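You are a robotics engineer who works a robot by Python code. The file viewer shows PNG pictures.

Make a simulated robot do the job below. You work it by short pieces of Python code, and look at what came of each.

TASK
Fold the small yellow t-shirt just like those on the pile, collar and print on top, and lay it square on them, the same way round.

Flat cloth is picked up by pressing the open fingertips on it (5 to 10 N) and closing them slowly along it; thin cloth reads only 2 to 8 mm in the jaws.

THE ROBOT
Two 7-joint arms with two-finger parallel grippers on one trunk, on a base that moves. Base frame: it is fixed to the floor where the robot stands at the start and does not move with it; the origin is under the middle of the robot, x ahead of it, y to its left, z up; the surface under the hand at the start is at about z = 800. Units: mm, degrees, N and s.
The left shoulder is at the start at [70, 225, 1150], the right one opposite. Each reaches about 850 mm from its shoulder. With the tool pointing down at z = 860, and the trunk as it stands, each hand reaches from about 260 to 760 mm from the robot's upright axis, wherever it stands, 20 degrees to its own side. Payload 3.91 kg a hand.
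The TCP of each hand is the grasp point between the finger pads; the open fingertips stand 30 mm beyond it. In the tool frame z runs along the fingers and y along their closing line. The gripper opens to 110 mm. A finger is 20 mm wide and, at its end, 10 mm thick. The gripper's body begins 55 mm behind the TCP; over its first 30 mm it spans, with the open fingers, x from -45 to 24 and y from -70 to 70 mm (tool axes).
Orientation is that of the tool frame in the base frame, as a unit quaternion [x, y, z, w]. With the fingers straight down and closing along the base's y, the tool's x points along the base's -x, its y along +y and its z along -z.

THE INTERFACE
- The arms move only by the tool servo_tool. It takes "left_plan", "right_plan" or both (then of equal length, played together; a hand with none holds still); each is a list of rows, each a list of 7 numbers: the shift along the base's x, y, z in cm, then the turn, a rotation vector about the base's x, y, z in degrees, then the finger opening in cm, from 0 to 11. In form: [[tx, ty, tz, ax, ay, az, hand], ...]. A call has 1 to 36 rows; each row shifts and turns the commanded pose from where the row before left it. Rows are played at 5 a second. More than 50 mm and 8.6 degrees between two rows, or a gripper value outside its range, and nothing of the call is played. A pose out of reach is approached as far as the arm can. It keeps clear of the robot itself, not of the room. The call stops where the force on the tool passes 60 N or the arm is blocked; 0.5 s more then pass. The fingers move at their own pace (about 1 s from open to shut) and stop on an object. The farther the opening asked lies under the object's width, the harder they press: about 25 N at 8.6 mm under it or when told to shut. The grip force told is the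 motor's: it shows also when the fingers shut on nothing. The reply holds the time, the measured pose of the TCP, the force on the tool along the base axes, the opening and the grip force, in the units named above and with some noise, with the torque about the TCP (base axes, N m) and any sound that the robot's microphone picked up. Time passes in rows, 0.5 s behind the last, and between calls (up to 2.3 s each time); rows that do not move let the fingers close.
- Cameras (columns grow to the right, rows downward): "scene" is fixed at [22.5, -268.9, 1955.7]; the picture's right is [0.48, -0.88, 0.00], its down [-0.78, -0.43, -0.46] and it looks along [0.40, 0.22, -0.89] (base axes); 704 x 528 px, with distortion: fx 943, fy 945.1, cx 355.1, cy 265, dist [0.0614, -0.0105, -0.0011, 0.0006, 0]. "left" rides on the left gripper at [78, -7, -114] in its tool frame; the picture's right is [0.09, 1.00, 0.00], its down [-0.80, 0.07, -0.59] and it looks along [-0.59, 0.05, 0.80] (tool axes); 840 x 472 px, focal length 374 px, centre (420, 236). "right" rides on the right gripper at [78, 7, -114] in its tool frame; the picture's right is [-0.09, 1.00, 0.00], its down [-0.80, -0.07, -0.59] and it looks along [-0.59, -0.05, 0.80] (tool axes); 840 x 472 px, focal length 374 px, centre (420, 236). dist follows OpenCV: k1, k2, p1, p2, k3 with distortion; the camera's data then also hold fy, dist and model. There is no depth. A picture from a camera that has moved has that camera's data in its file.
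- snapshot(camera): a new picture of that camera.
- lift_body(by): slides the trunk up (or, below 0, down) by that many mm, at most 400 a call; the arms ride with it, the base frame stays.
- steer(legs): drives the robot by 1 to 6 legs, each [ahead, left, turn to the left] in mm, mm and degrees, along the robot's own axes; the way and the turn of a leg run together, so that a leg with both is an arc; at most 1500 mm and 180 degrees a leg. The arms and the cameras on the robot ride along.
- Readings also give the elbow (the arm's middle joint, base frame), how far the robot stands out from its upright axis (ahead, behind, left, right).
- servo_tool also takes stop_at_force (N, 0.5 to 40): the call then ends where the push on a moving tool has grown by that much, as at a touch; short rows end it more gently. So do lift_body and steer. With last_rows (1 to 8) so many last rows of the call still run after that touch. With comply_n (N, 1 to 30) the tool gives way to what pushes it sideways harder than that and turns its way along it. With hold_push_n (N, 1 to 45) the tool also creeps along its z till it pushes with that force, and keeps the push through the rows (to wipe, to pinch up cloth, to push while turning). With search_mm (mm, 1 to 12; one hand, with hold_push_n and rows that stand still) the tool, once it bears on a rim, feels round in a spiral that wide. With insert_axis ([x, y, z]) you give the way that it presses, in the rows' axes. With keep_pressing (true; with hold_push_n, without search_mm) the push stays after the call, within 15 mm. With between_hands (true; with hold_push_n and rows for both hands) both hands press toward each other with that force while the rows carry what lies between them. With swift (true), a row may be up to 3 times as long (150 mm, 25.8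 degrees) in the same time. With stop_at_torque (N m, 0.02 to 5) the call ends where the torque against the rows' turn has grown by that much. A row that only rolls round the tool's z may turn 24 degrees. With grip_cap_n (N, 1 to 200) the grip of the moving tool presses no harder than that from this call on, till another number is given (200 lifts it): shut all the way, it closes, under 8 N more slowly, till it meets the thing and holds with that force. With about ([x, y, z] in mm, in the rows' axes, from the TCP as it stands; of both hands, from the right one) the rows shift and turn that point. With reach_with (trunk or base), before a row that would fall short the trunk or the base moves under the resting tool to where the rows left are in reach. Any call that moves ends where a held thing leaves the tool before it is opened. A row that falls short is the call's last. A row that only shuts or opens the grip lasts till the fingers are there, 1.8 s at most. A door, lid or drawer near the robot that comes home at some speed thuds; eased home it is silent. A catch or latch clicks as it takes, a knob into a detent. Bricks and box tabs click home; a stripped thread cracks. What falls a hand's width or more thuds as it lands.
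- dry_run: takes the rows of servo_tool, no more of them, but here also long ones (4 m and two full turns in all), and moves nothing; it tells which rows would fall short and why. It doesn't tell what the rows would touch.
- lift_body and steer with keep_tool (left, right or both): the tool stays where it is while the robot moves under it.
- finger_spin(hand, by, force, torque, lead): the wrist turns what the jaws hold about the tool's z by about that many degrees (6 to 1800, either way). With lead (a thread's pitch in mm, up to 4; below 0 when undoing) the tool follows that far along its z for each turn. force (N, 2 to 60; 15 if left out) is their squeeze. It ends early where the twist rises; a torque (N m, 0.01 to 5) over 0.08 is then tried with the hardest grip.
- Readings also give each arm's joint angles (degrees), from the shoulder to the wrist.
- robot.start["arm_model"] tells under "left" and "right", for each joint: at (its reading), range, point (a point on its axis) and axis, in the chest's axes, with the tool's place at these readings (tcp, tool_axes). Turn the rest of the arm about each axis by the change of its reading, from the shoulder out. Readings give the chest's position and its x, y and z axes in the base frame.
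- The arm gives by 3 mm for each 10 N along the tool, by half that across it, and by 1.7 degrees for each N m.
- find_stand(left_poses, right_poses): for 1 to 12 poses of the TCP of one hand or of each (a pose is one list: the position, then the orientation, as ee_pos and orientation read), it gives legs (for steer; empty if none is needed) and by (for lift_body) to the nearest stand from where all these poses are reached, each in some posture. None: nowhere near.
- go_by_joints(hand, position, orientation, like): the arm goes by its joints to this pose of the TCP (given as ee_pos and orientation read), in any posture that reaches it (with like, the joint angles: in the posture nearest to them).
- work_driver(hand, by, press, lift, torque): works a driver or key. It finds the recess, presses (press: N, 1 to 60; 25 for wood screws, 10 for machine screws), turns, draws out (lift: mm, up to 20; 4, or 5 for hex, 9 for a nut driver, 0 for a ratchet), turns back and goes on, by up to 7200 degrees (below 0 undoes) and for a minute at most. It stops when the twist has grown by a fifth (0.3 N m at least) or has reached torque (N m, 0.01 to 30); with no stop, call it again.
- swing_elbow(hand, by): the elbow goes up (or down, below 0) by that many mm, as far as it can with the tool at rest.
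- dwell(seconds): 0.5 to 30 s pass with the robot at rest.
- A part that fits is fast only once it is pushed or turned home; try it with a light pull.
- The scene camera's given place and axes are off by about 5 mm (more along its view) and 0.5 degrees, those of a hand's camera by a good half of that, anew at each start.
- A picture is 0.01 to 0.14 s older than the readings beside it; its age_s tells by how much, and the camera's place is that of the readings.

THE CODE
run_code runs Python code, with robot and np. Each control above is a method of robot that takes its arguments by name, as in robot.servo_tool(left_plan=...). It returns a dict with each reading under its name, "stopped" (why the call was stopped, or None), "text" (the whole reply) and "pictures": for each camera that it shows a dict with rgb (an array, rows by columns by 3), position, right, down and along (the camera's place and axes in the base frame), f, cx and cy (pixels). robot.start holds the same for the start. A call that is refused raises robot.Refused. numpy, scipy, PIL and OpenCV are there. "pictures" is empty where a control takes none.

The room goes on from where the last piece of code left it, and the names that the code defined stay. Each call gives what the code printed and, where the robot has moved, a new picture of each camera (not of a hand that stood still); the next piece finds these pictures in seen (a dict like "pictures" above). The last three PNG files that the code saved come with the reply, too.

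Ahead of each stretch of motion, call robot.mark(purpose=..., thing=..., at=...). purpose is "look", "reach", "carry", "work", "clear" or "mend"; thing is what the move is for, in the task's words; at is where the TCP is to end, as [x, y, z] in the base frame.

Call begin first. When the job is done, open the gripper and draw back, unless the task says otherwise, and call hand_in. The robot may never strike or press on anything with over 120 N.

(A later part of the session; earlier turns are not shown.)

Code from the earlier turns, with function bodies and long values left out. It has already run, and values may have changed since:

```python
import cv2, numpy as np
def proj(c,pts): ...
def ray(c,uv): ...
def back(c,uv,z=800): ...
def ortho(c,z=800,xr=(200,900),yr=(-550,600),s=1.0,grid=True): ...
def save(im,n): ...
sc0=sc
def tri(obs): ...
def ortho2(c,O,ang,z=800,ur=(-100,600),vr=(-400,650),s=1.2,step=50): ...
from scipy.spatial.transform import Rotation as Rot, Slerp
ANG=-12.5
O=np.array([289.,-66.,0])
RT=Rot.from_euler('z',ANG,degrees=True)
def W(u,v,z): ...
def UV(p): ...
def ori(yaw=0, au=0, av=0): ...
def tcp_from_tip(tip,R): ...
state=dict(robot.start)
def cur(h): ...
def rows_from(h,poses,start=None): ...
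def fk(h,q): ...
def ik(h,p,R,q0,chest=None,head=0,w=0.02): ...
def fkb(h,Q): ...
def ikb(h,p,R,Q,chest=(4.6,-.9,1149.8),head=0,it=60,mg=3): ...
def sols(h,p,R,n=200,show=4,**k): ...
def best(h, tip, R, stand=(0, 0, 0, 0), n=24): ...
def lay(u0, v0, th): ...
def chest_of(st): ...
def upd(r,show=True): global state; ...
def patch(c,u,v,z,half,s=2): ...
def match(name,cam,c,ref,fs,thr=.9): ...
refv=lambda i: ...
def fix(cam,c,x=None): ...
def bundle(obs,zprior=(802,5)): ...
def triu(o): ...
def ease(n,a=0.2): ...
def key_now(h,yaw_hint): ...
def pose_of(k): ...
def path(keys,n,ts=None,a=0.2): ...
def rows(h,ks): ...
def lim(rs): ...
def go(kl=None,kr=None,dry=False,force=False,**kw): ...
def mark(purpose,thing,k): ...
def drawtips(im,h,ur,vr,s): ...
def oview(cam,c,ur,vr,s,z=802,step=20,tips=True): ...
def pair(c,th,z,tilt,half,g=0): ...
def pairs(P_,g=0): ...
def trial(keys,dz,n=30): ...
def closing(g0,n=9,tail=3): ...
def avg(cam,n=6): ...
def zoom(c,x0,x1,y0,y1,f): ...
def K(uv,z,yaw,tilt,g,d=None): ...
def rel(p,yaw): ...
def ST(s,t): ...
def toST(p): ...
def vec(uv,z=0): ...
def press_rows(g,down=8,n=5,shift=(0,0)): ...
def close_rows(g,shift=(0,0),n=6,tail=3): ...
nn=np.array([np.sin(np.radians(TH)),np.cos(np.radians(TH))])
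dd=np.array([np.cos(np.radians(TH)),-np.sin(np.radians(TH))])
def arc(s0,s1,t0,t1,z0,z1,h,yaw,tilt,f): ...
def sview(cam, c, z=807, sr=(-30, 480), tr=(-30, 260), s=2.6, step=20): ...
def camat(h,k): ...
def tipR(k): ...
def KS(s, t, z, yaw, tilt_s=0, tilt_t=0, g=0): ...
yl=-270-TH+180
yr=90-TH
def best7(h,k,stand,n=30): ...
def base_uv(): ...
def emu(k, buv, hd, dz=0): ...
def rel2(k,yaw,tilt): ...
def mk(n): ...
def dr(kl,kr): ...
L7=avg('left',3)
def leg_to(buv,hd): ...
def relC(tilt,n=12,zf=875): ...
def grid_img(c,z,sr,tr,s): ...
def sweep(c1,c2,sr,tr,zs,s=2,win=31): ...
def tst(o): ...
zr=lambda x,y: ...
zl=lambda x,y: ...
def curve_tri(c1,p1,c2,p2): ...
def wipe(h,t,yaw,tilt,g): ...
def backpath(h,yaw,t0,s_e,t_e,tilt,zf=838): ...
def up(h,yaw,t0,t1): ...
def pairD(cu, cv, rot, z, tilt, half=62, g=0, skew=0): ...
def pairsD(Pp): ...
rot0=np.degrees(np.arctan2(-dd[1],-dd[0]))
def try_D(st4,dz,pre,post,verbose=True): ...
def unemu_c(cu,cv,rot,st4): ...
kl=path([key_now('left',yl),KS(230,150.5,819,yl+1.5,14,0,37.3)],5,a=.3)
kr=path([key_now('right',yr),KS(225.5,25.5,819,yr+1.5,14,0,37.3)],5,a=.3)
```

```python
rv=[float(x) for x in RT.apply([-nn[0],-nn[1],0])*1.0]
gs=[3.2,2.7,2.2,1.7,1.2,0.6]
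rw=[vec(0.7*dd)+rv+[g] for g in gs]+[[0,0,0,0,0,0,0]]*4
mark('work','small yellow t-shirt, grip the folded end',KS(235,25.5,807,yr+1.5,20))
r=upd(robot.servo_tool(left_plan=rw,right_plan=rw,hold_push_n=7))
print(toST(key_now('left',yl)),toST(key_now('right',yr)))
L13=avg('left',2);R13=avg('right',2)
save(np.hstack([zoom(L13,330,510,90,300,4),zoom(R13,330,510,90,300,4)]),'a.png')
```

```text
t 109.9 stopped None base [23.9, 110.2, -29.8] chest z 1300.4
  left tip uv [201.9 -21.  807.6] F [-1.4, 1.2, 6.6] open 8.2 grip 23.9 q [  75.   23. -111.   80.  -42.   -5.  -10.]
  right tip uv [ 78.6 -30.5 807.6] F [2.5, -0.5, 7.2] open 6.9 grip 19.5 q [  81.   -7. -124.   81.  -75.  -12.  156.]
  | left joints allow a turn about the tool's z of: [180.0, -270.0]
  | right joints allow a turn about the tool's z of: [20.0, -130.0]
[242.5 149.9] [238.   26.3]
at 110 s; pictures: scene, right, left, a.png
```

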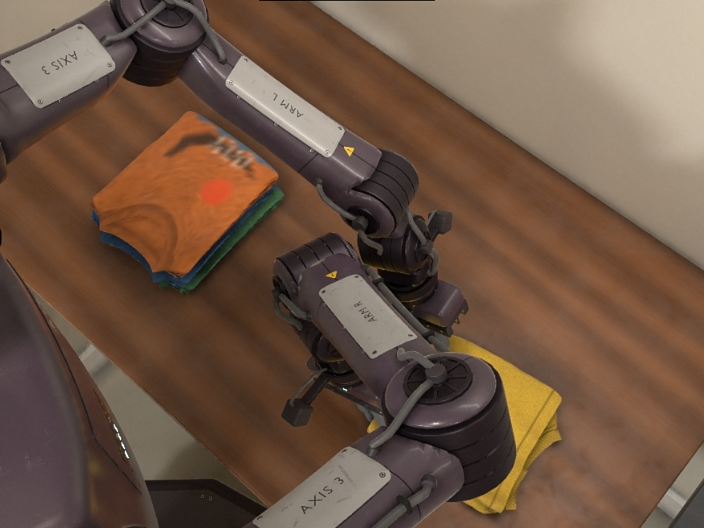

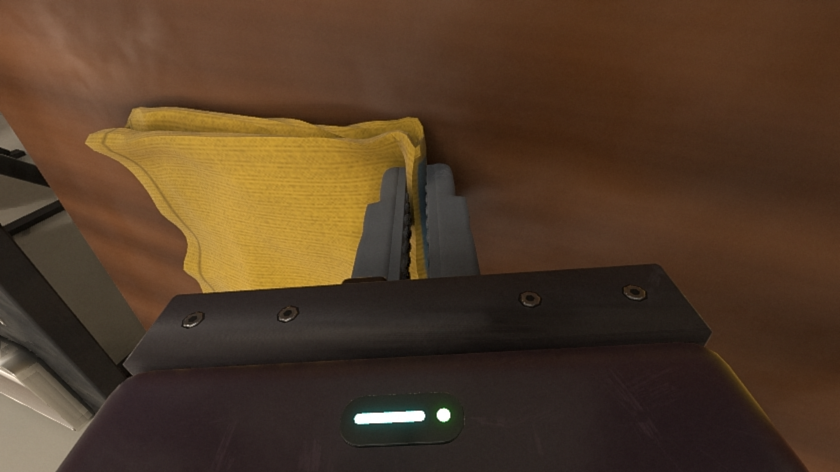

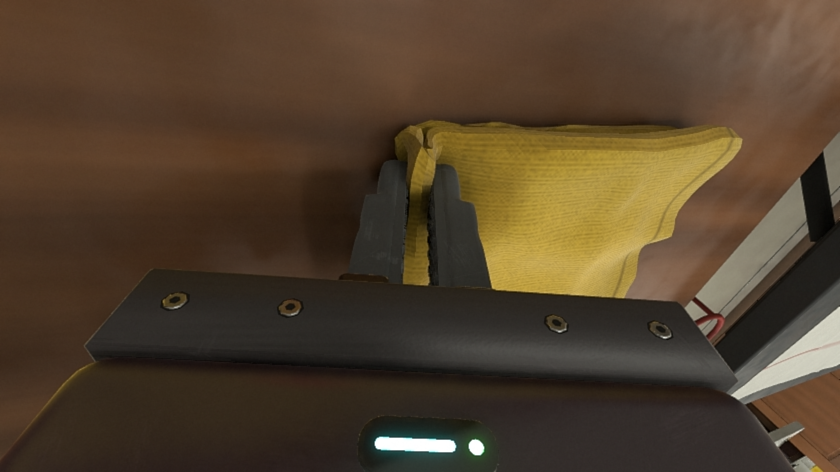

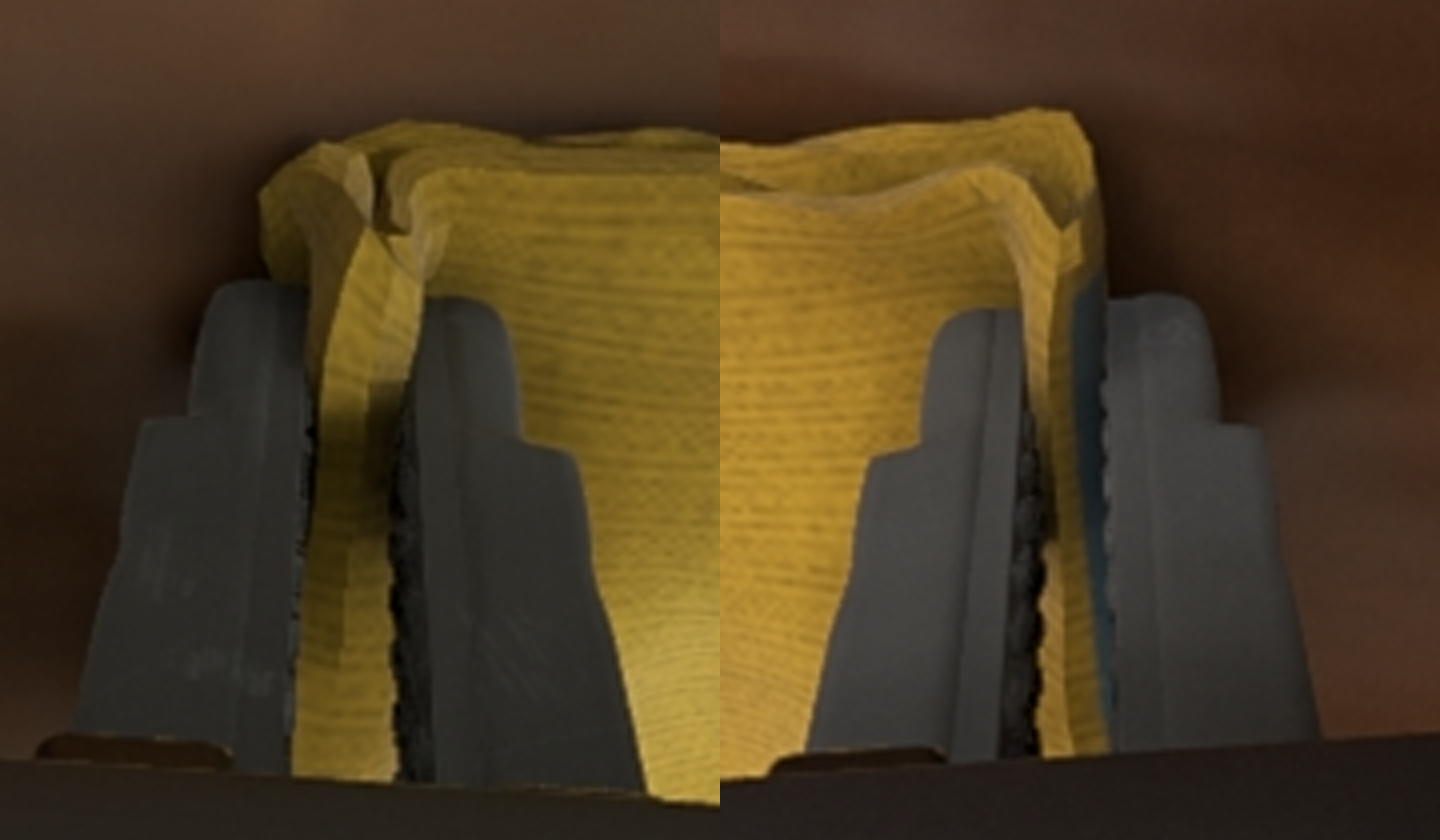

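```python
kL=key_now('left',yl);kR=key_now('right',yr);c0=(np.array(kL[:2])+kR[:2])/2;half=np.linalg.norm(np.array(kL[:2])-kR[:2])/2;print(c0,half,np.round(kL),np.round(kR))
ST4=((-297,117),8)
pu,pv,pr_=unemu_c(8,364,3.6,ST4);print(pu,pv,pr_)
A=path([(c0[0],c0[1],-85.6,807.6,-20,half,0,0),(c0[0],c0[1]-8,-85.6,900,-14,half,0,3),(c0[0]-6,c0[1]+8,-81,1020,-4,half,0,4),((c0[0]+pu)/2-2,(c0[1]+pv)/2+6,-58,1080,3,half,0,2),(pu,pv,pr_,1092,6,half,0,0)],22,[0,.24,.52,.77,1],a=.2)
kl,kr=pairsD(A)
mark('carry','small yellow t-shirt, folded, to the pile',kr[-1])
r=go(kl,kr);print(UV(state['left_elbow']).round(),state['stands out'])
```

```text
[140.21257176 -25.75709023] 61.824952346513946 [ 202.  -21.  808. -172.  -20.   -2.    8.] [ 79. -31. 808.   8. -20.  -2.   7.]
95.43258956348268 122.87685149217887 -34.199999999999996
max step {'left_plan': (np.float64(27.7), np.float64(6.2)), 'right_plan': (np.float64(25.4), np.float64(5.7))}
t 114.9 stopped None base [23.9, 110.2, -29.8] chest z 1301.3
  left tip uv [ 130.7  174.4 1088.3] F [-1.3, 1.0, -0.4] open 7.3 grip 21.0 q [ 133.   40. -124.  120.  -74.   30.   56.]
  right tip uv [  59.8   71.9 1088.4] F [3.1, -0.9, 0.3] open 6.6 grip 18.3 q [ 120.    5. -103.  104.  -69.   31.  119.]
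  | left joints allow a turn about the tool's z of: [170.0, -110.0]
  | right joints allow a turn about the tool's z of: [50.0, -170.0]
[  66.  425. 1457.] [470.0, 260.0, 480.0, 290.0]
at 115 s; pictures: scene, right, left
```

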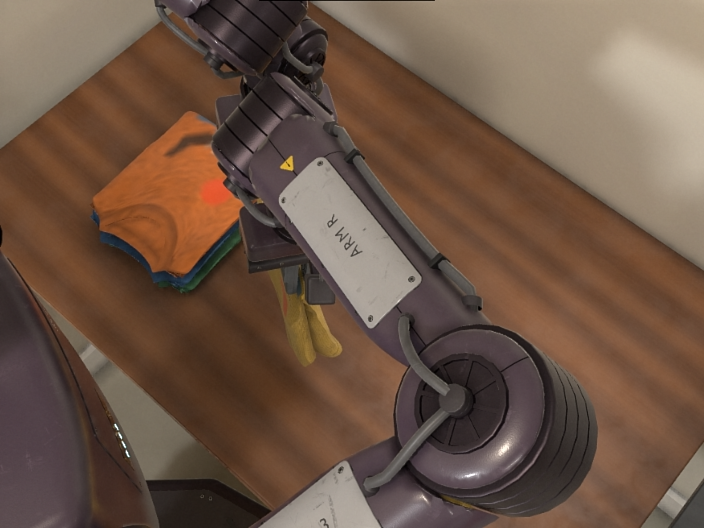

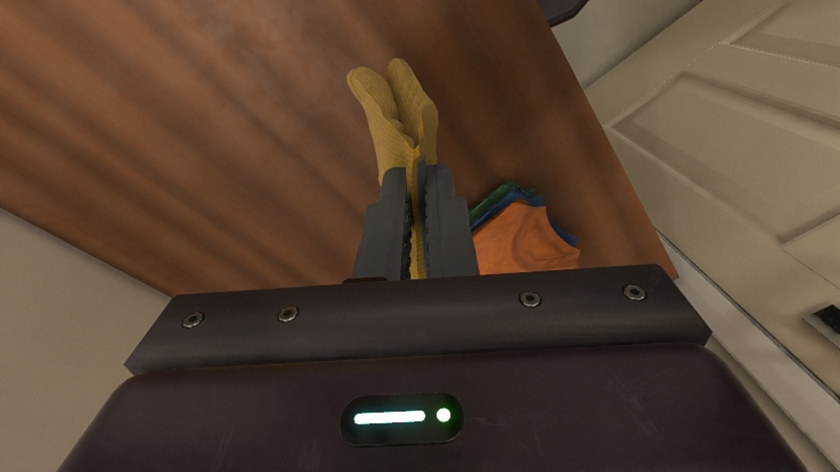

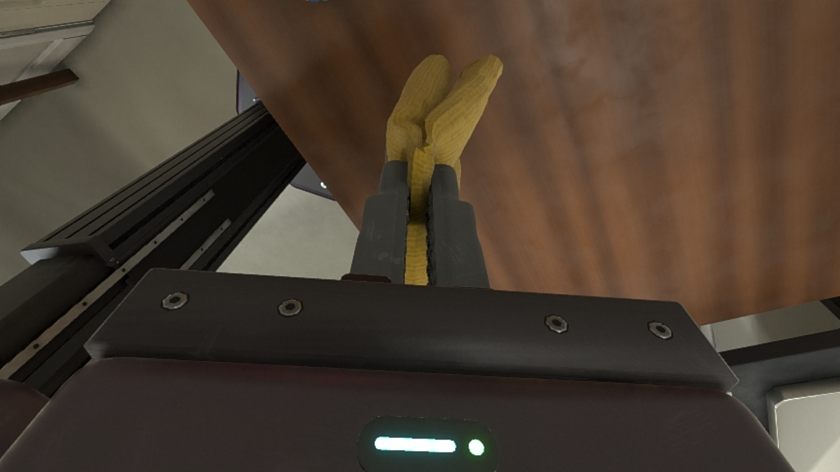

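```python
L14=avg('left',3);R14=avg('right',3);S14=avg('scene')
save(np.hstack([zoom(L14,350,530,30,220,3.5),zoom(R14,320,500,30,220,3.5)]),'a.png');save(zoom(S14,240,370,250,380,6),'b.png')
def elbow_at(st):
    b,h0=base_uv();e=UV(state['left_elbow'])[:2]-b
    return (Rot.from_euler('z',st[1]-h0,degrees=True).apply([*e,0])[:2]+st[0]).round()
post=[(8,364,3.6,1085,6,half,0,0),(115,371,3.6,975,6,half,0,0),(225,378,3.6,872,5,half,0,0),(240,379,3.6,900,0,half,0,0)]
for st4 in[((-297,90),10),((-297,90),13),((-297,70),12),((-297,70),15),((-297,50),15),((-297,50),18),((-297,117),4)]:
    l2,r2=pairsD([post[0]]+list(path(post,18,a=.01)))
    r=robot.dry_run(left_plan=rows('left',[emu(k,*st4) for k in l2]),right_plan=rows('right',[emu(k,*st4) for k in r2]))
    print(st4,elbow_at(st4),np.round(unemu_c(8,364,3.6,st4)),[x[:130] for x in r['text'].split('\n')])
```

```text
((-297, 90), 10) [-217.  561.] [113. 130. -36.] ['left hand would fall short: row 12 (row 12: the arm would meet the other arm; short by 12.0 mm and 0.0 degrees; another posture of']
((-297, 90), 13) [-242.  564.] [113. 108. -39.] ['every row is in reach']
((-297, 70), 12) [-234.  543.] [126. 131. -38.] ['left hand would fall short: row 11 (row 11: the arm would meet the other arm; short by 11.0 mm and 0.0 degrees; another posture of']
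((-297, 70), 15) [-259.  546.] [127. 108. -41.] ['left hand would fall short: row 11 (row 11: the arm would meet the other arm; short by 20.0 mm and 0.0 degrees; another posture of']
((-297, 50), 15) [-259.  526.] [141. 123. -41.] ["left hand would fall short: row 12, 13, 14, 15, 16, 17 (row 12: the arm can't take that pose from this posture; short by 10.0 mm a", 'right hand would fall short: row 11, 12 (row 11: the arm would meet the other arm; short by 5.0 mm and 0.0 degrees; another postur']
((-297, 50), 18) [-284.  527.] [141. 100. -44.] ['left hand would fall short: row 12, 13, 14, 15, 16, 17, 18, 19 (row 12: joint 3 at its end (1 is at the shoulder); short by 20.0 m']
((-297, 117), 4) [-169.  577.] [ 94. 150. -30.] ['every row is in reach']
at 115 s; pictures: scene, a.png, b.png
```

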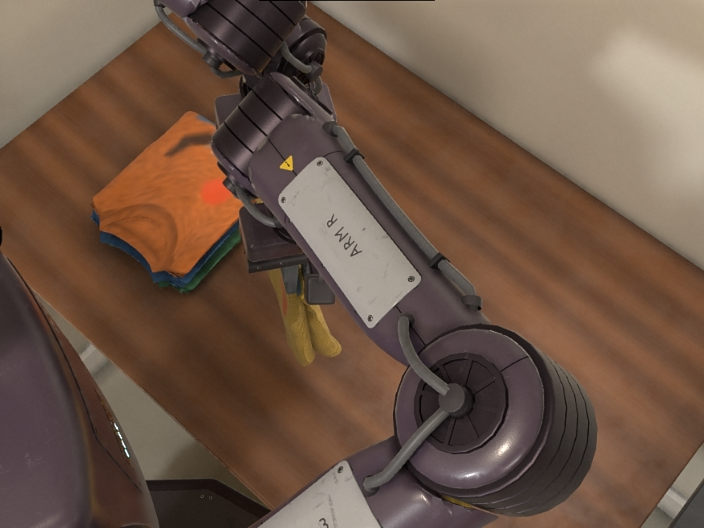

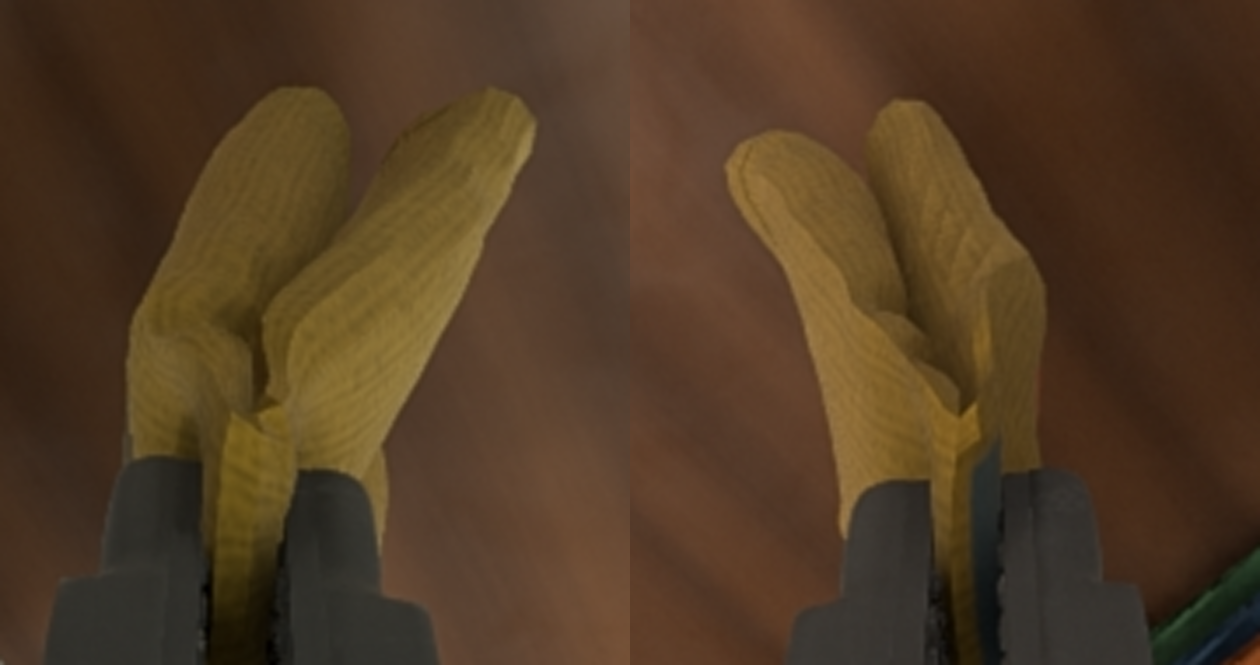

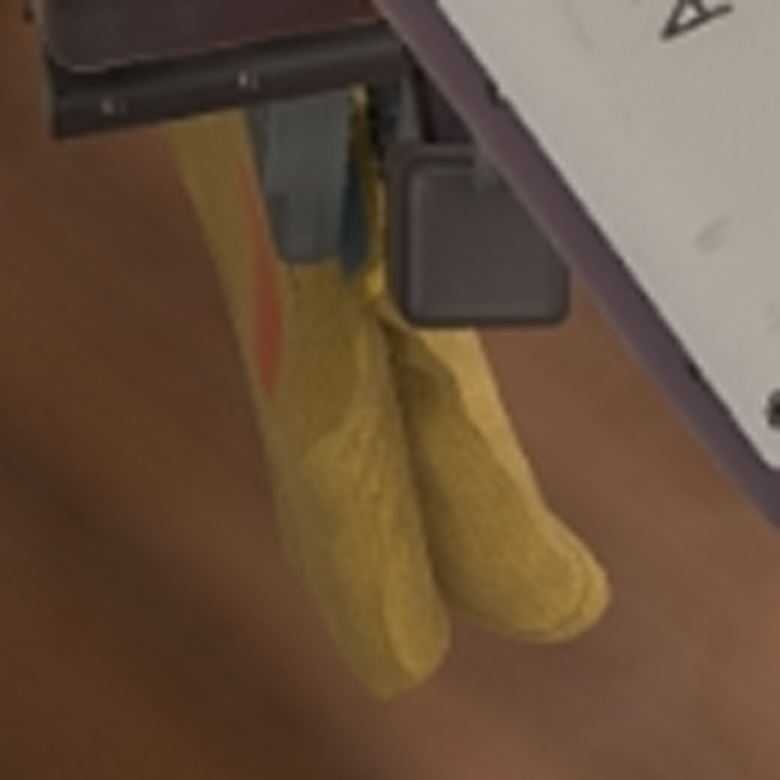

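```python
def splay(ks,deg,rot=3.6):
    e=np.array([np.cos(np.radians(rot)),np.sin(np.radians(rot))]);o=[]
    for k in ks: k=list(k);k[4]+=deg*e[0];k[5]+=deg*e[1];o.append(k)
    return o
print('check',UV(O+ori(*splay([pairD(0,0,3.6,0,0)[1]],6)[0][3:6]).apply([0,0,1])).round(2))
def cvu(u): return 365.5+(u-46)*0.063
def track(h,ks,q,st):
    out=[];Q=np.array([q],float)
    for k in ks:
        tip,R=tipR(k);ch=RT.apply([st[0][0],st[0][1],0])+O+Rot.from_euler('z',st[1],degrees=True).apply([4.6,-.9,state['chest position'][2]])
        Q,e,el=ikb(h,tcp_from_tip(tip,R),R,Q,chest=ch,head=st[1],it=15,mg=8);out.append(UV(el[0])[1].round())
    return out
for st4 in[((-297,90),13),((-297,80),13),((-320,90),11),((-320,90),14),((-320,75),14),((-320,105),9)]:
  for te in(4,):
    post=[(-28,cvu(-28),3.6,1066,8,half,0,0),(98,cvu(98),3.6,968,7,half,0,0),(225,cvu(225),3.6,872,te,half,0,0),(238,cvu(238),3.6,900,0,half,0,0)]
    l2,r2=pairsD([post[0]]+list(path(post,18,a=.01)));r2=splay(r2,6)
    r=robot.dry_run(left_plan=rows('left',[emu(k,*st4) for k in l2]),right_plan=rows('right',[emu(k,*st4) for k in r2]))
    print(st4,elbow_at(st4),np.round(unemu_c(-28,361,3.6,st4)),max(track('left',l2,state['left_joint angles'],st4)),[x[:110] for x in r['text'].split('\n')])
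```

```text
check [-0.01  0.1  -0.99]
((-297, 90), 13) [-242.  564.] [ 85. 131. -39.] 565.0 ['every row is in reach']
((-297, 80), 13) [-242.  554.] [ 91. 138. -39.] 558.0 ['every row is in reach']
((-320, 90), 11) [-249.  562.] [101. 129. -37.] 561.0 ['left hand would fall short: row 13 (row 13: joint 3 at its end (1 is at the shoulder); short by 5.0 mm and 0.0']
((-320, 90), 14) [-273.  565.] [101. 108. -40.] 553.0 ['left hand would fall short: row 12, 13, 14, 15, 16, 17, 18 (row 12: joint 3 at its end (1 is at the shoulder);']
((-320, 75), 14) [-273.  550.] [112. 119. -40.] 542.0 ['left hand would fall short: row 12, 13, 14, 15, 16, 17, 18, 19 (row 12: joint 3 at its end (1 is at the should']
((-320, 105), 9) [-232.  574.] [ 91. 131. -35.] 577.0 ['every row is in reach']
at 115 s; pictures: scene
```

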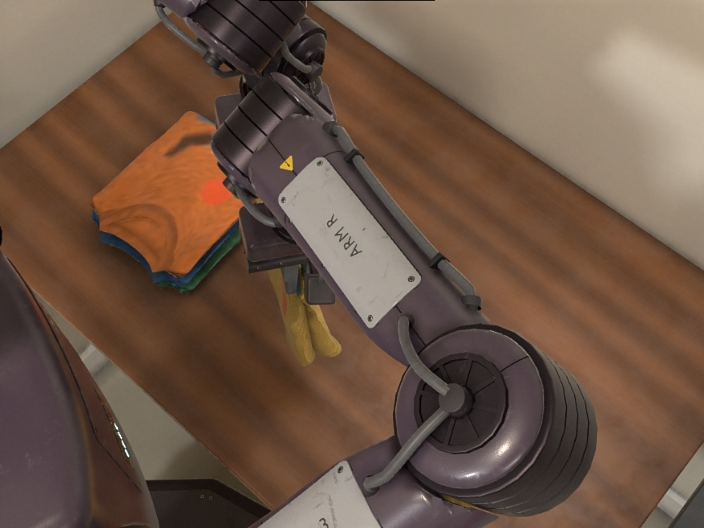

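```python
ST4=((-297,83),12.5)
mark('carry','small yellow t-shirt, folded, to the pile',pairD(-15,358,3.6,1088,6,half)[1])
lg=leg_to(*ST4);print(lg)
r=upd(robot.steer(legs=[lg]));print(base_uv(),UV(state['left_elbow']).round(),state['stands out'])
print(np.round(key_now('left',-86),1),np.round(key_now('right',94),1))
```

```text
[-2.2, -32.3, 42.3]
t 118.0 stopped None base [15.4, 83.5, 12.9] chest z 1301.3
  left tip uv [ -23.1  419.1 1088.1] F [-2.3, 0.4, -1.7] open 7.3 grip 21.1 q [ 133.   40. -124.  120.  -74.   30.   56.]
  right tip uv [  -4.7  295.3 1088.2] F [1.6, 1.1, 0.3] open 6.6 grip 19.8 q [ 120.    5. -103.  104.  -69.   31.  119.]
(array([-299.47230983,   86.73837469]), 12.9) [-242.  559. 1457.] [470.0, 260.0, 480.0, 290.0]
[-2.3100e+01  4.1910e+02  1.0881e+03 -8.1600e+01 -6.0000e-01  6.6000e+00
  7.3000e+00] [-4.7000e+00  2.9530e+02  1.0882e+03  9.8500e+01 -1.0000e+00  6.0000e+00
  6.6000e+00]
at 118 s; pictures: scene, right, left
```

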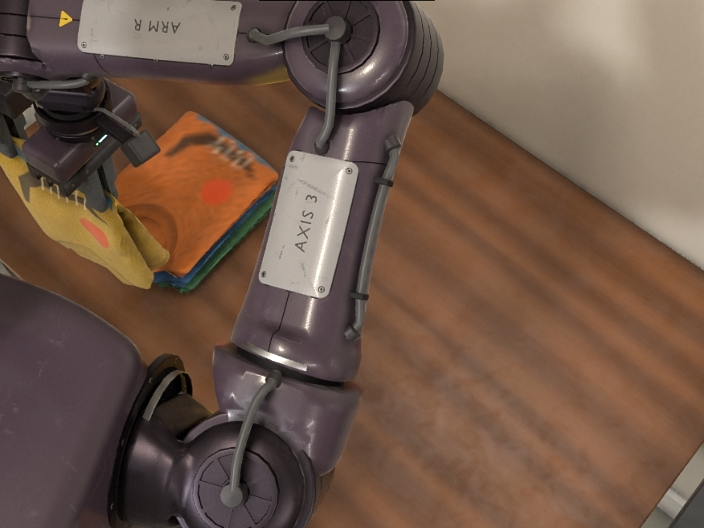

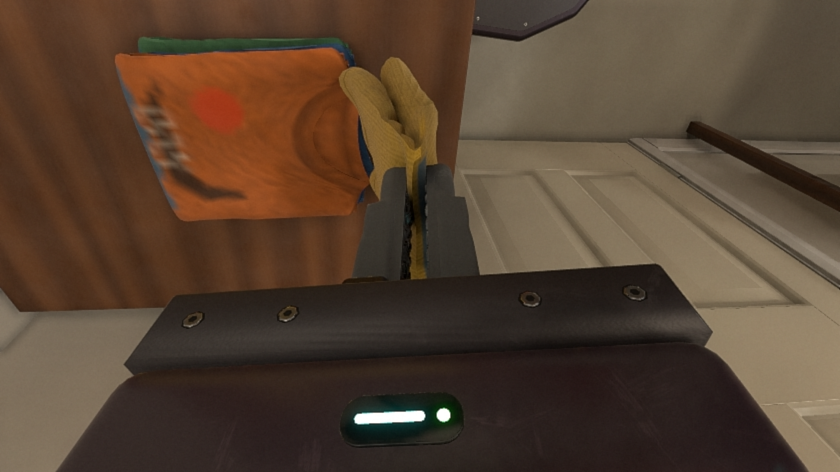

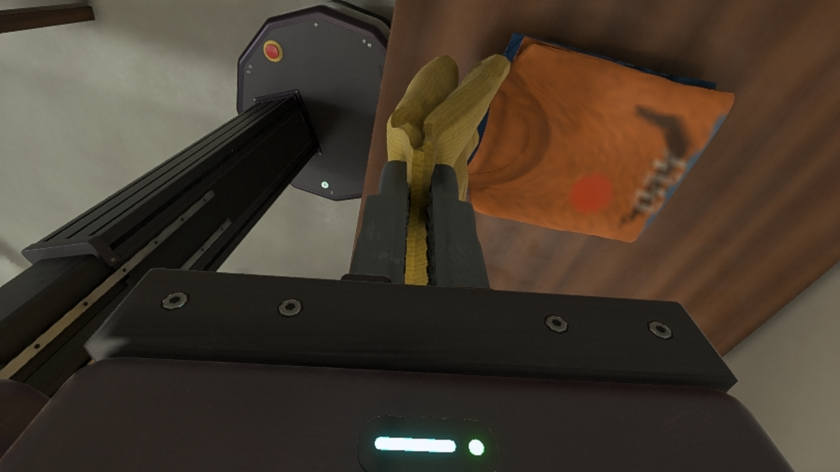

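```python
L15=avg('left',3);R15=avg('right',3);S15=avg('scene')
l15,r15,s15=fix('left',L15),fix('right',R15),fix('scene',S15)
kw=dict(O=(289,-66),ang=ANG,z=857,ur=(-40,270),vr=(250,490),s=2.2,step=20)
save(np.hstack([ortho2(c,**kw) for c in(l15,r15,fix('scene',sc0))]),'a.png')
save(zoom(S15,0,220,110,310,5),'b.png')
print('hem right corner',triu([(s15,(168,258)),(r15,(342,75))]))
print('shoulder right',triu([(s15,(149,288)),(r15,(392,58))]))
print('sun',triu([(s15,(216.7,191.7)),(r15,(218,109)),(l15,(591,193)),(fix('left',L7),(495,47))]))
print('boat tip',triu([(fix('scene',sc0),(164.5,155)),(r15,(246,196)),(l15,(636,106))]))
```

```text
hem right corner (array([ 40.1, 294.2, 891.5]), [array([ 0.2, -0.1]), array([0.3, 0.2])])
shoulder right (array([ -3.4, 280.4, 891.3]), [array([ 1.5, -0.2]), array([1.8, 1.6])])
sun (array([161.8, 336.1, 857.4]), [array([ 0. , -0.1]), array([-1.2, -0.5]), array([-0.6,  0.3]), array([-2.3, -0.7])])
boat tip (array([155.1, 431. , 858.7]), [array([-0.1,  0.5]), array([-1. ,  0.6]), array([-0.6, -0.2])])
at 121 s; pictures: a.png, b.png
```

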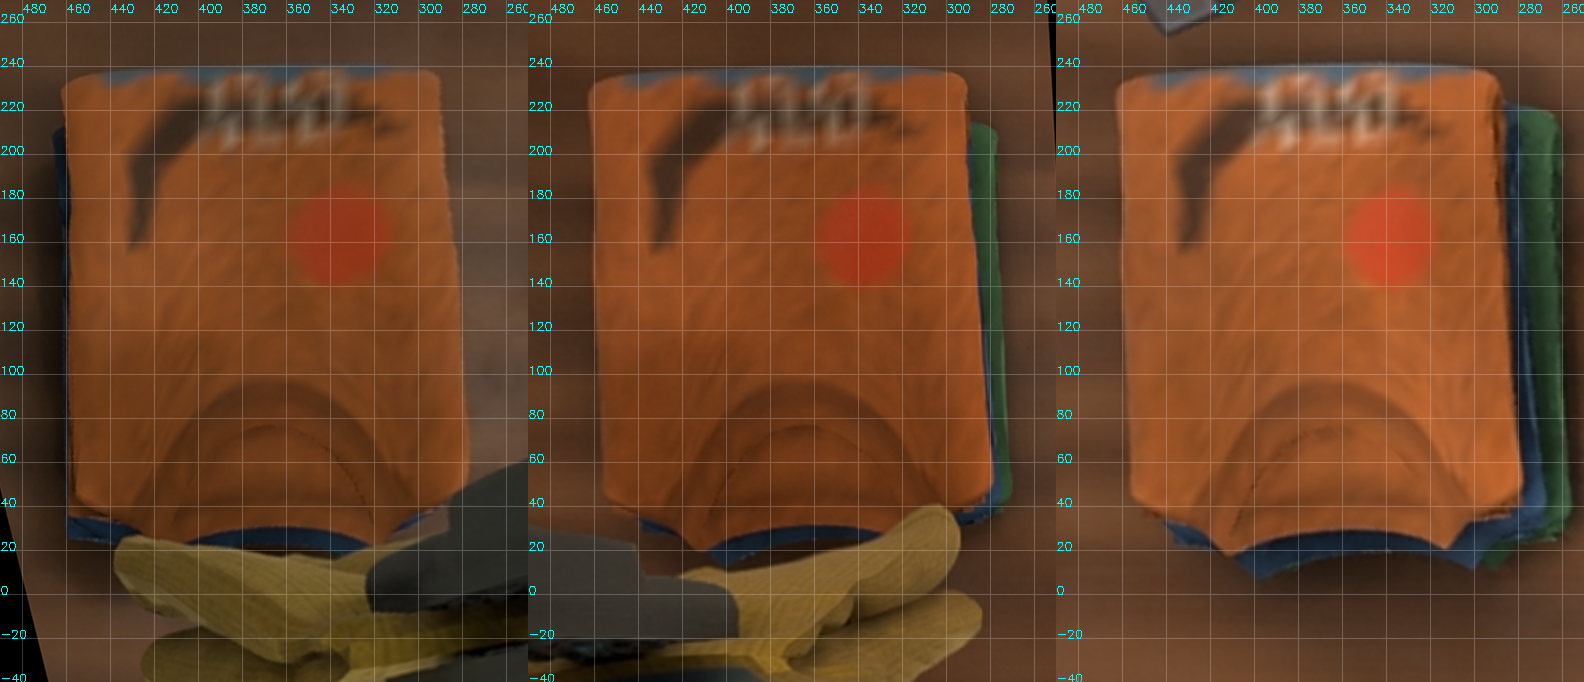

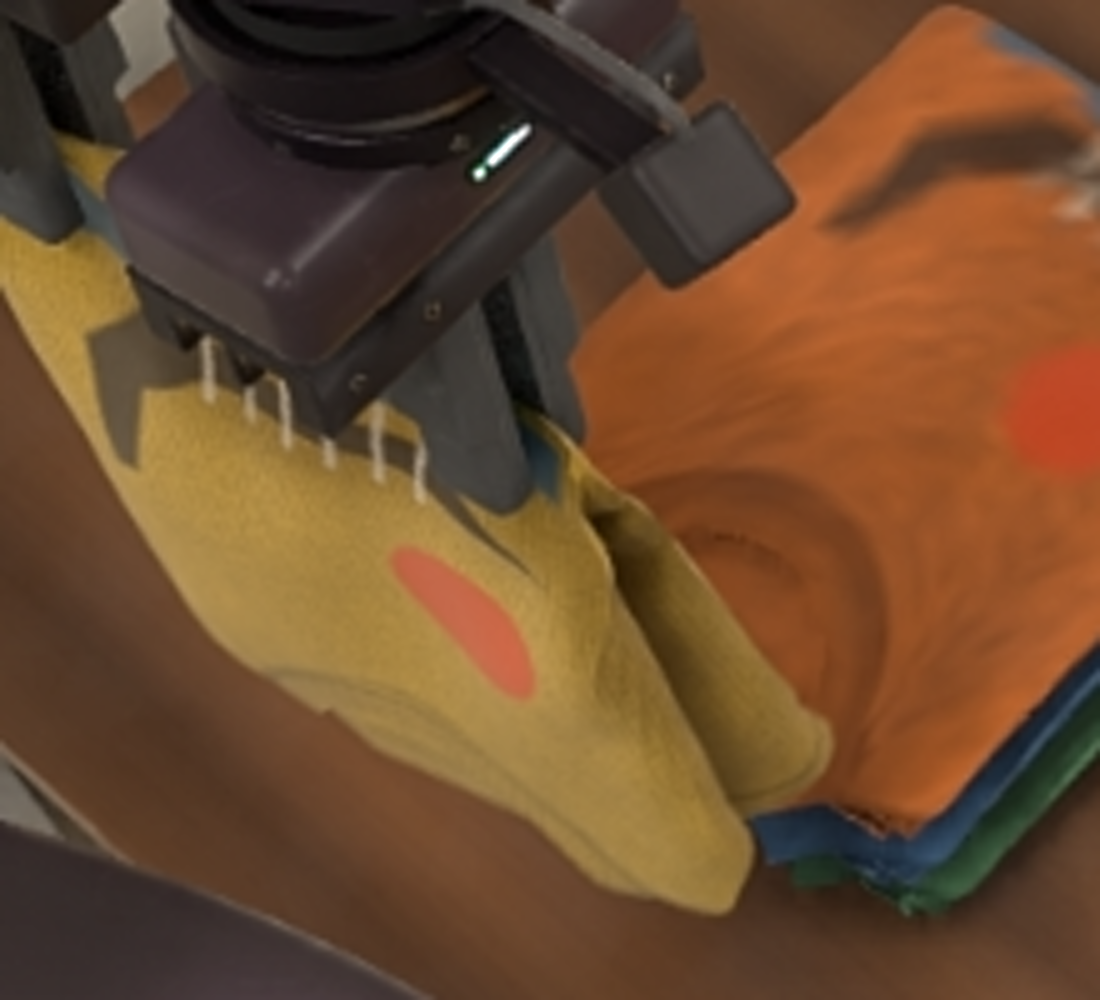

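```python
def cvu(u): return 377.3-(224-u)*0.05
kL=key_now('left',-86);kR=key_now('right',94);c0=(np.array(kL[:2])+kR[:2])/2
post=[(c0[0],c0[1],8.4,1088,6.3,half,0,0),(-20,cvu(-20),3.2,1062,7,half,0,0),(20,cvu(20),2.9,1022,7,half,0,0),(115,cvu(115),2.9,952,7,half,0,0),(208,cvu(208),2.9,886,5,half,0,0)]
B=path(post,24,[0,.16,.32,.66,1],a=.12)
kl,kr=pairsD(B);kr=[splay([k],6*min(1,(i+1)/5),2.9)[0] for i,k in enumerate(kr)]
mark('carry','small yellow t-shirt, lay it on the pile',kr[-1])
r=go(kl,kr);print(UV(state['left_elbow']).round())
if r:
    L16=avg('left',3);R16=avg('right',3);S16=avg('scene')
    kw=dict(O=(289,-66),ang=ANG,z=868,ur=(-40,270),vr=(250,490),s=2.2,step=20)
    save(np.hstack([ortho2(c,**kw) for c in(fix('left',L16),fix('right',R16),fix('scene',S16))]),'a.png')
```

```text
max step {'left_plan': (np.float64(19.1), np.float64(1.7)), 'right_plan': (np.float64(18.9), np.float64(2.2))}
t 127.2 stopped None base [15.4, 83.5, 12.9] chest z 1300.3
  left tip uv [204.9 437.4 886. ] F [-1.8, -0.5, -0.1] open 7.3 grip 20.3 q [  90.   -0. -129.   42.  -66.   29.   25.]
  right tip uv [210.9 314.2 886.1] F [0.0, 0.8, 1.5] open 6.6 grip 18.9 q [  94.    4. -126.   64.  -52.   23.   89.]
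  | left joints allow a turn about the tool's z of: [210.0, -180.0]
  | right joints allow a turn about the tool's z of: [110.0, -280.0]
[ -52.  430. 1287.]
at 128 s; pictures: scene, right, left, a.png
```

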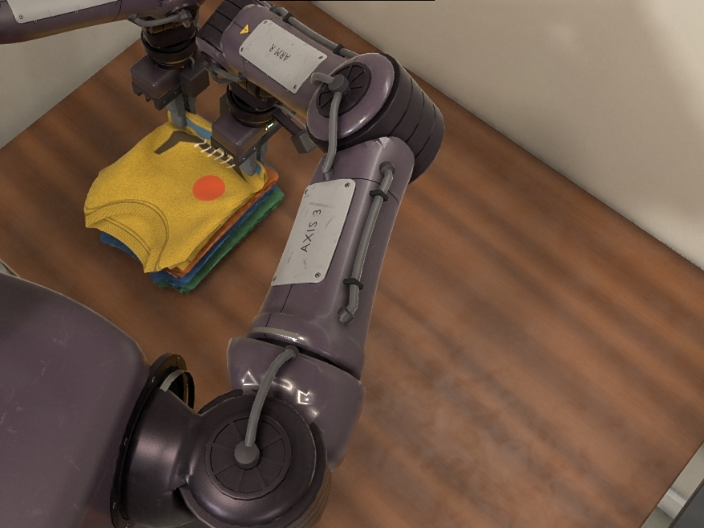

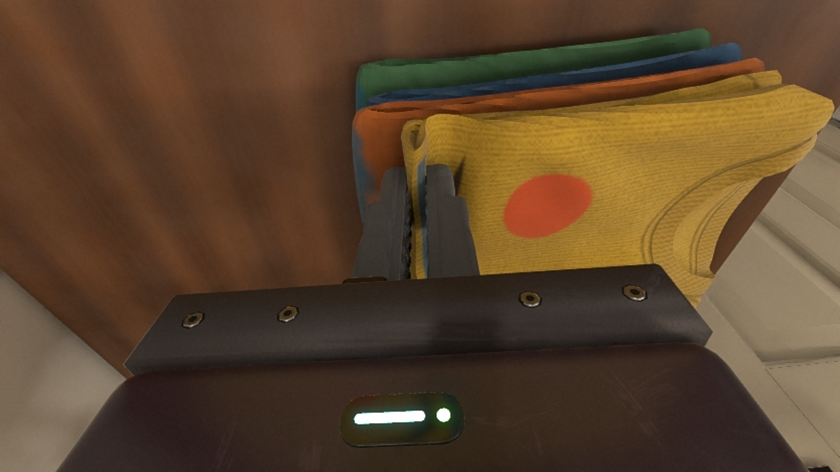

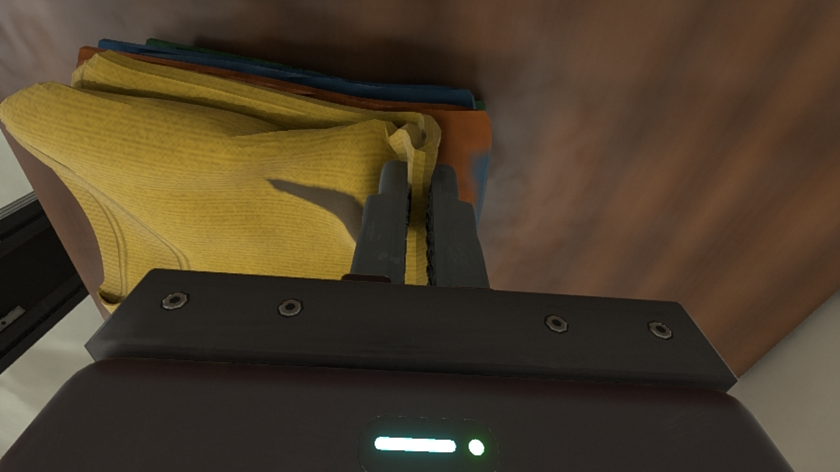

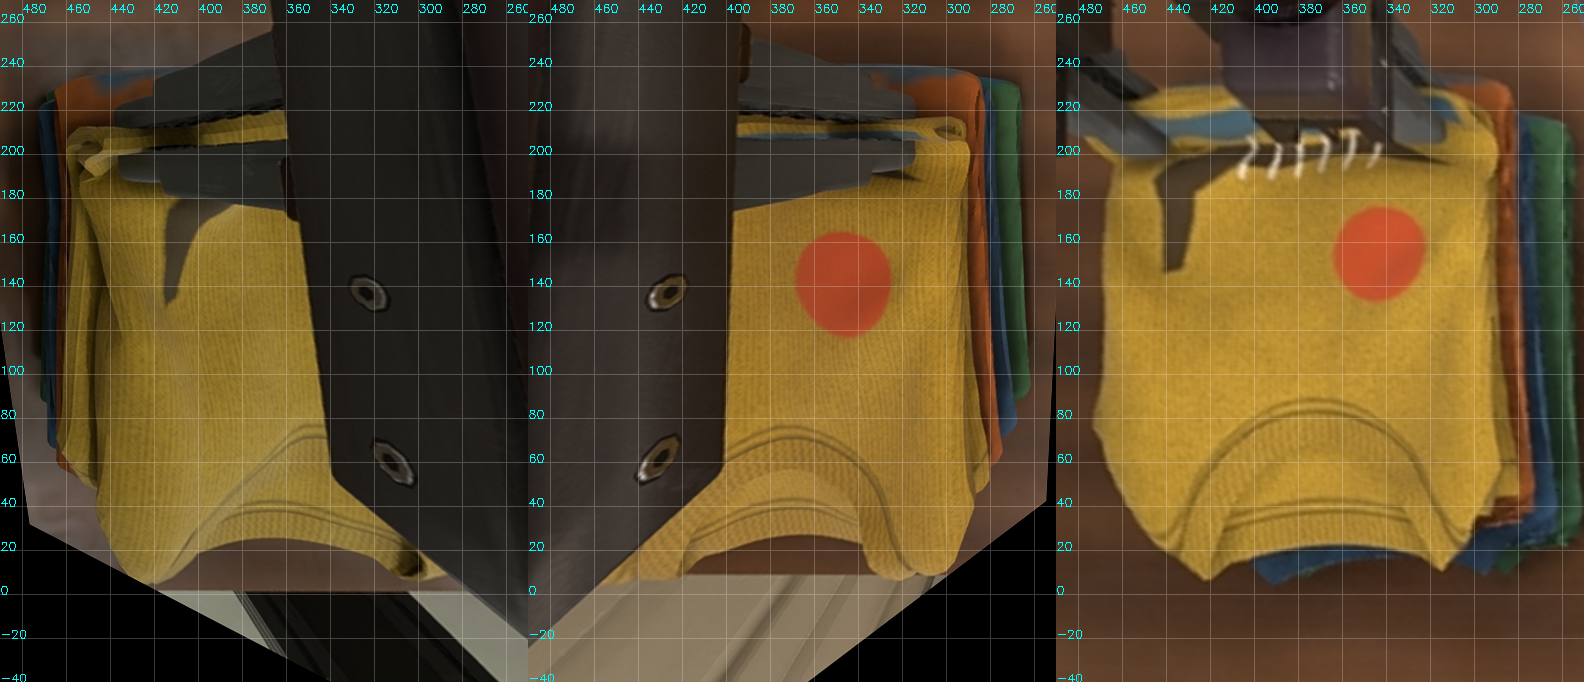

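```python
l16,r16,s16=fix('left',L16),fix('right',R16),fix('scene',S16)
save(zoom(S16,70,300,95,305,5),'a.png')
save(np.vstack([zoom(L16,0,520,20,280,2.5),zoom(R16,320,840,20,280,2.5)]),'b.png')
print('sun',triu([(s16,(208.3,187.6)),(r16,(549,205))]))
print('boat tip',triu([(s16,(155.5,153)),(l16,(270,181))]))
print('neck stitch',triu([(s16,(146.5,271.5)),(r16,(817,138))]))
```

```text
sun (array([148.8, 332.7, 885.2]), [array([0.4, 0.7]), array([-0.5,  2.3])])
boat tip (array([141. , 425.5, 886. ]), [array([ 0.4, -0.1]), array([-1.2, -0.8])])
neck stitch (array([ 13.2, 312.7, 871.6]), [array([-0.7, -0.8]), array([ 0.7, -2.8])])
at 128 s; pictures: a.png, b.png
```

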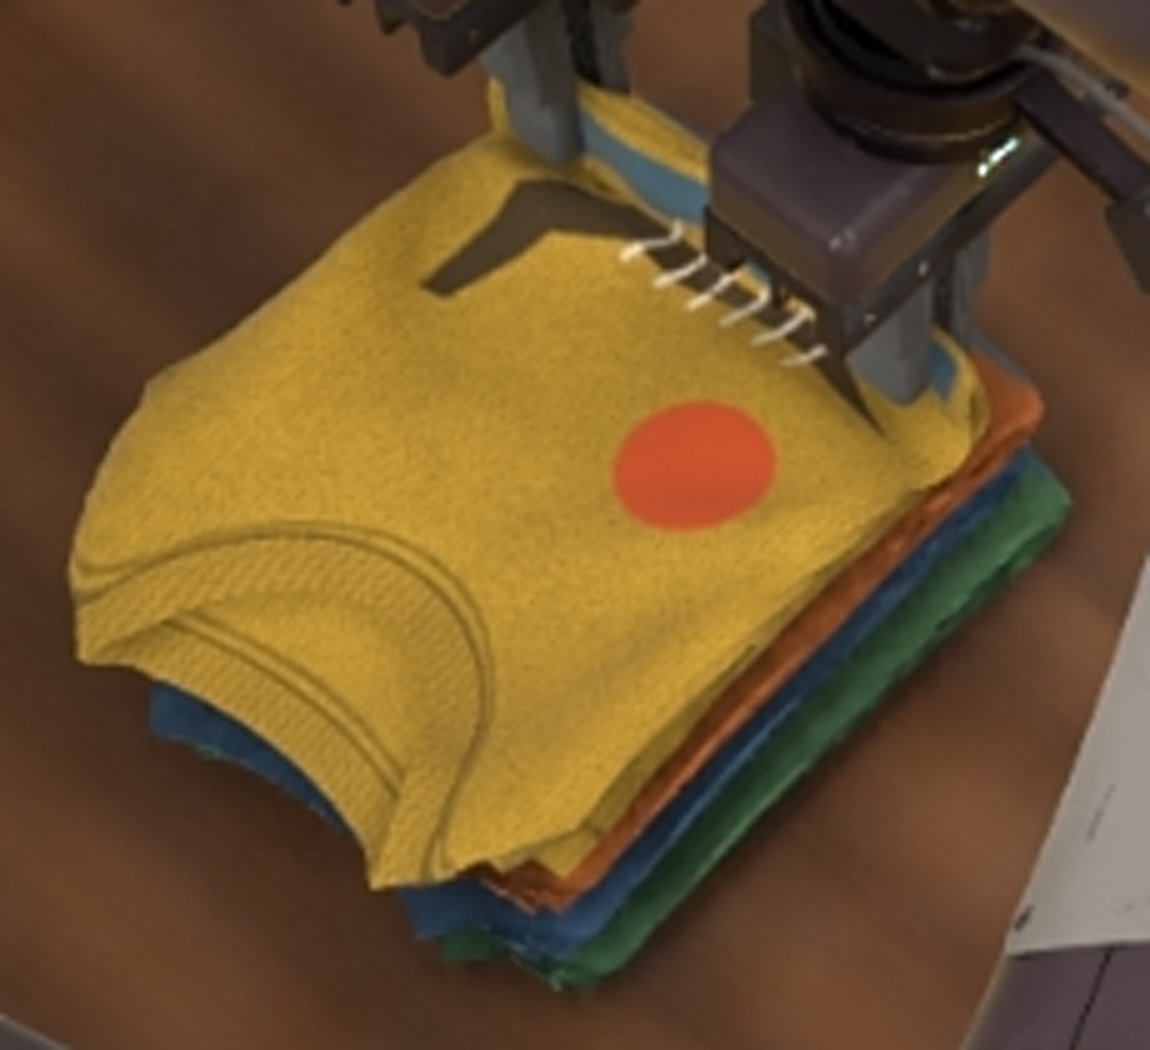

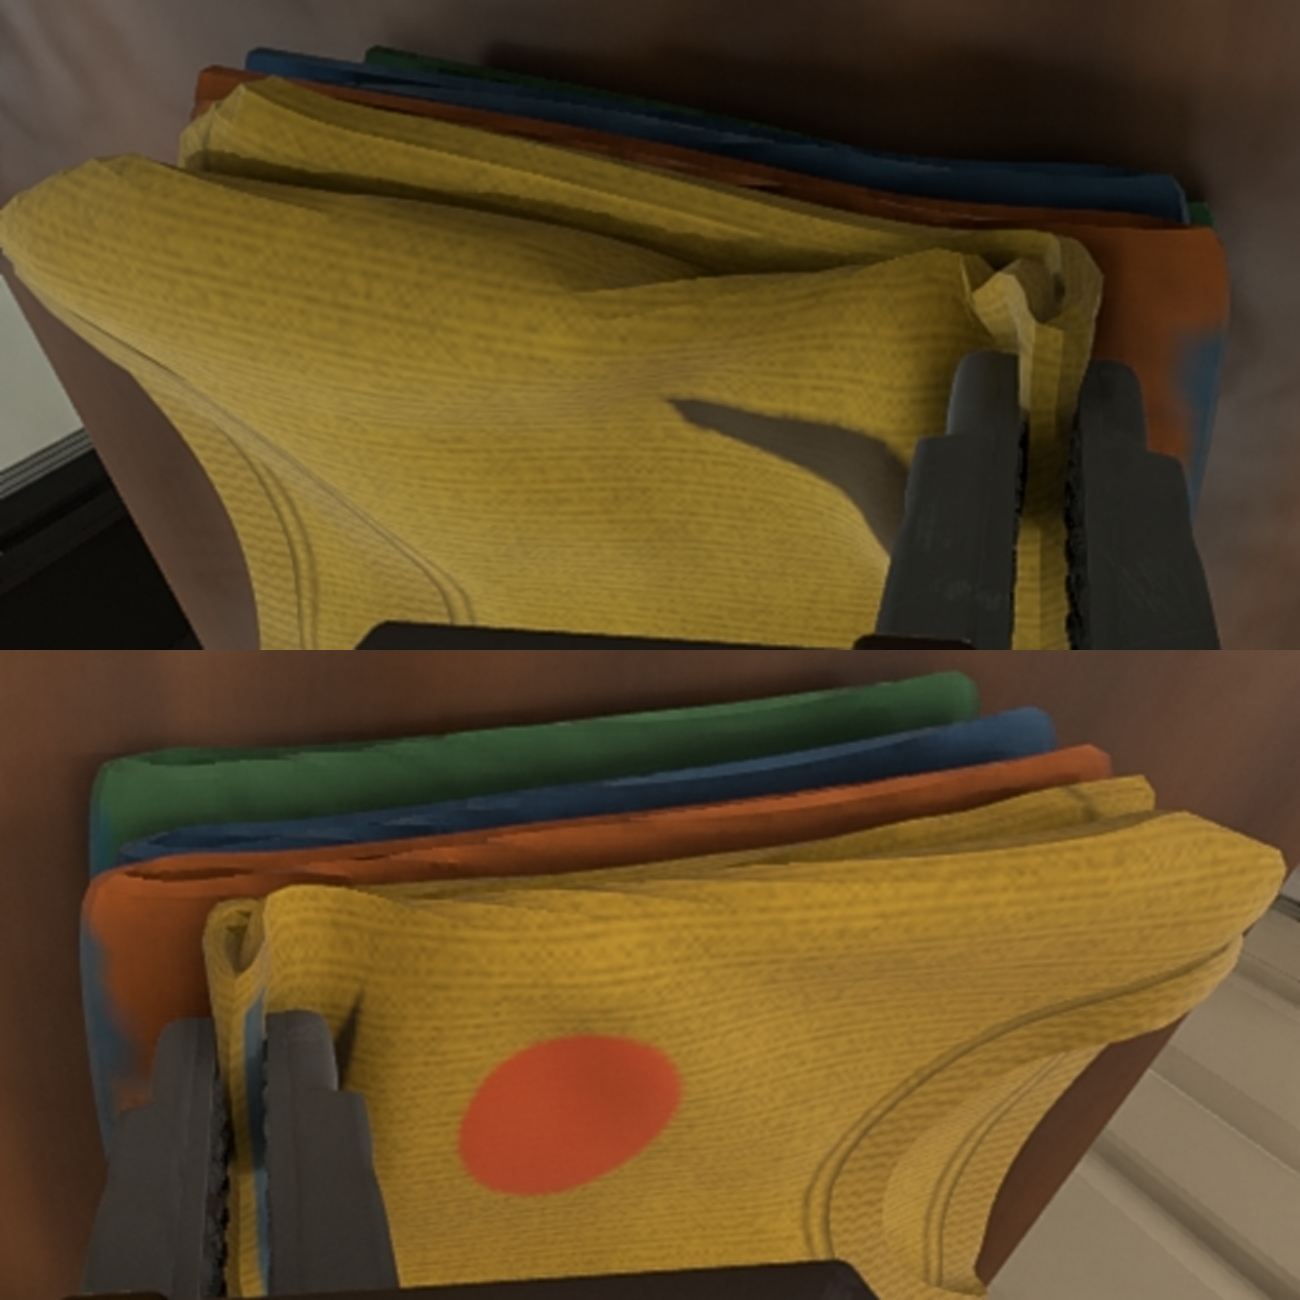

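```python
B=list(path([(208,cvu(208),2.9,886,5,half,0,0),(221,377.6,2.9,882,4,half,0,0)],4,a=.3))
B+=[(221,377.6,2.9,882,4,half,0,0)]
for g in(14,22,30,38,44,44): B.append((221+(g-7)/2*.9,377.6+(g-7)*.025,2.9,882+(g-7)*.03,4-(g-7)*.11,half,g,0))
kl,kr=pairsD(B);kr=splay(kr,6,2.9)
mark('carry','small yellow t-shirt, set it square on the pile',kr[4])
r=go(kl,kr)
if r:
    L17=avg('left',2);R17=avg('right',2);S17=avg('scene')
    save(np.vstack([zoom(L17,160,680,20,280,2.5),zoom(R17,200,720,20,280,2.5)]),'b.png');save(zoom(S17,70,300,95,305,5),'a.png')
```

```text
max step {'left_plan': (np.float64(4.3), np.float64(0.9)), 'right_plan': (np.float64(4.3), np.float64(0.9))}
t 131.3 stopped None base [15.4, 83.5, 12.9] chest z 1300.3
  left tip uv [234.3 440.2 882.9] F [-2.2, 0.1, 0.7] open 43.6 grip 0.1 q [  88.   -3. -129.   35.  -63.   29.   24.]
  right tip uv [240.6 316.8 883. ] F [0.1, 0.2, -0.3] open 43.6 grip 0.1 q [  94.    2. -127.   61.  -52.   21.   88.]
  | left joints allow a turn about the tool's z of: [210.0, -170.0]
  | right joints allow a turn about the tool's z of: [110.0, -270.0]
at 131 s; pictures: scene, right, left, b.png, a.png
```

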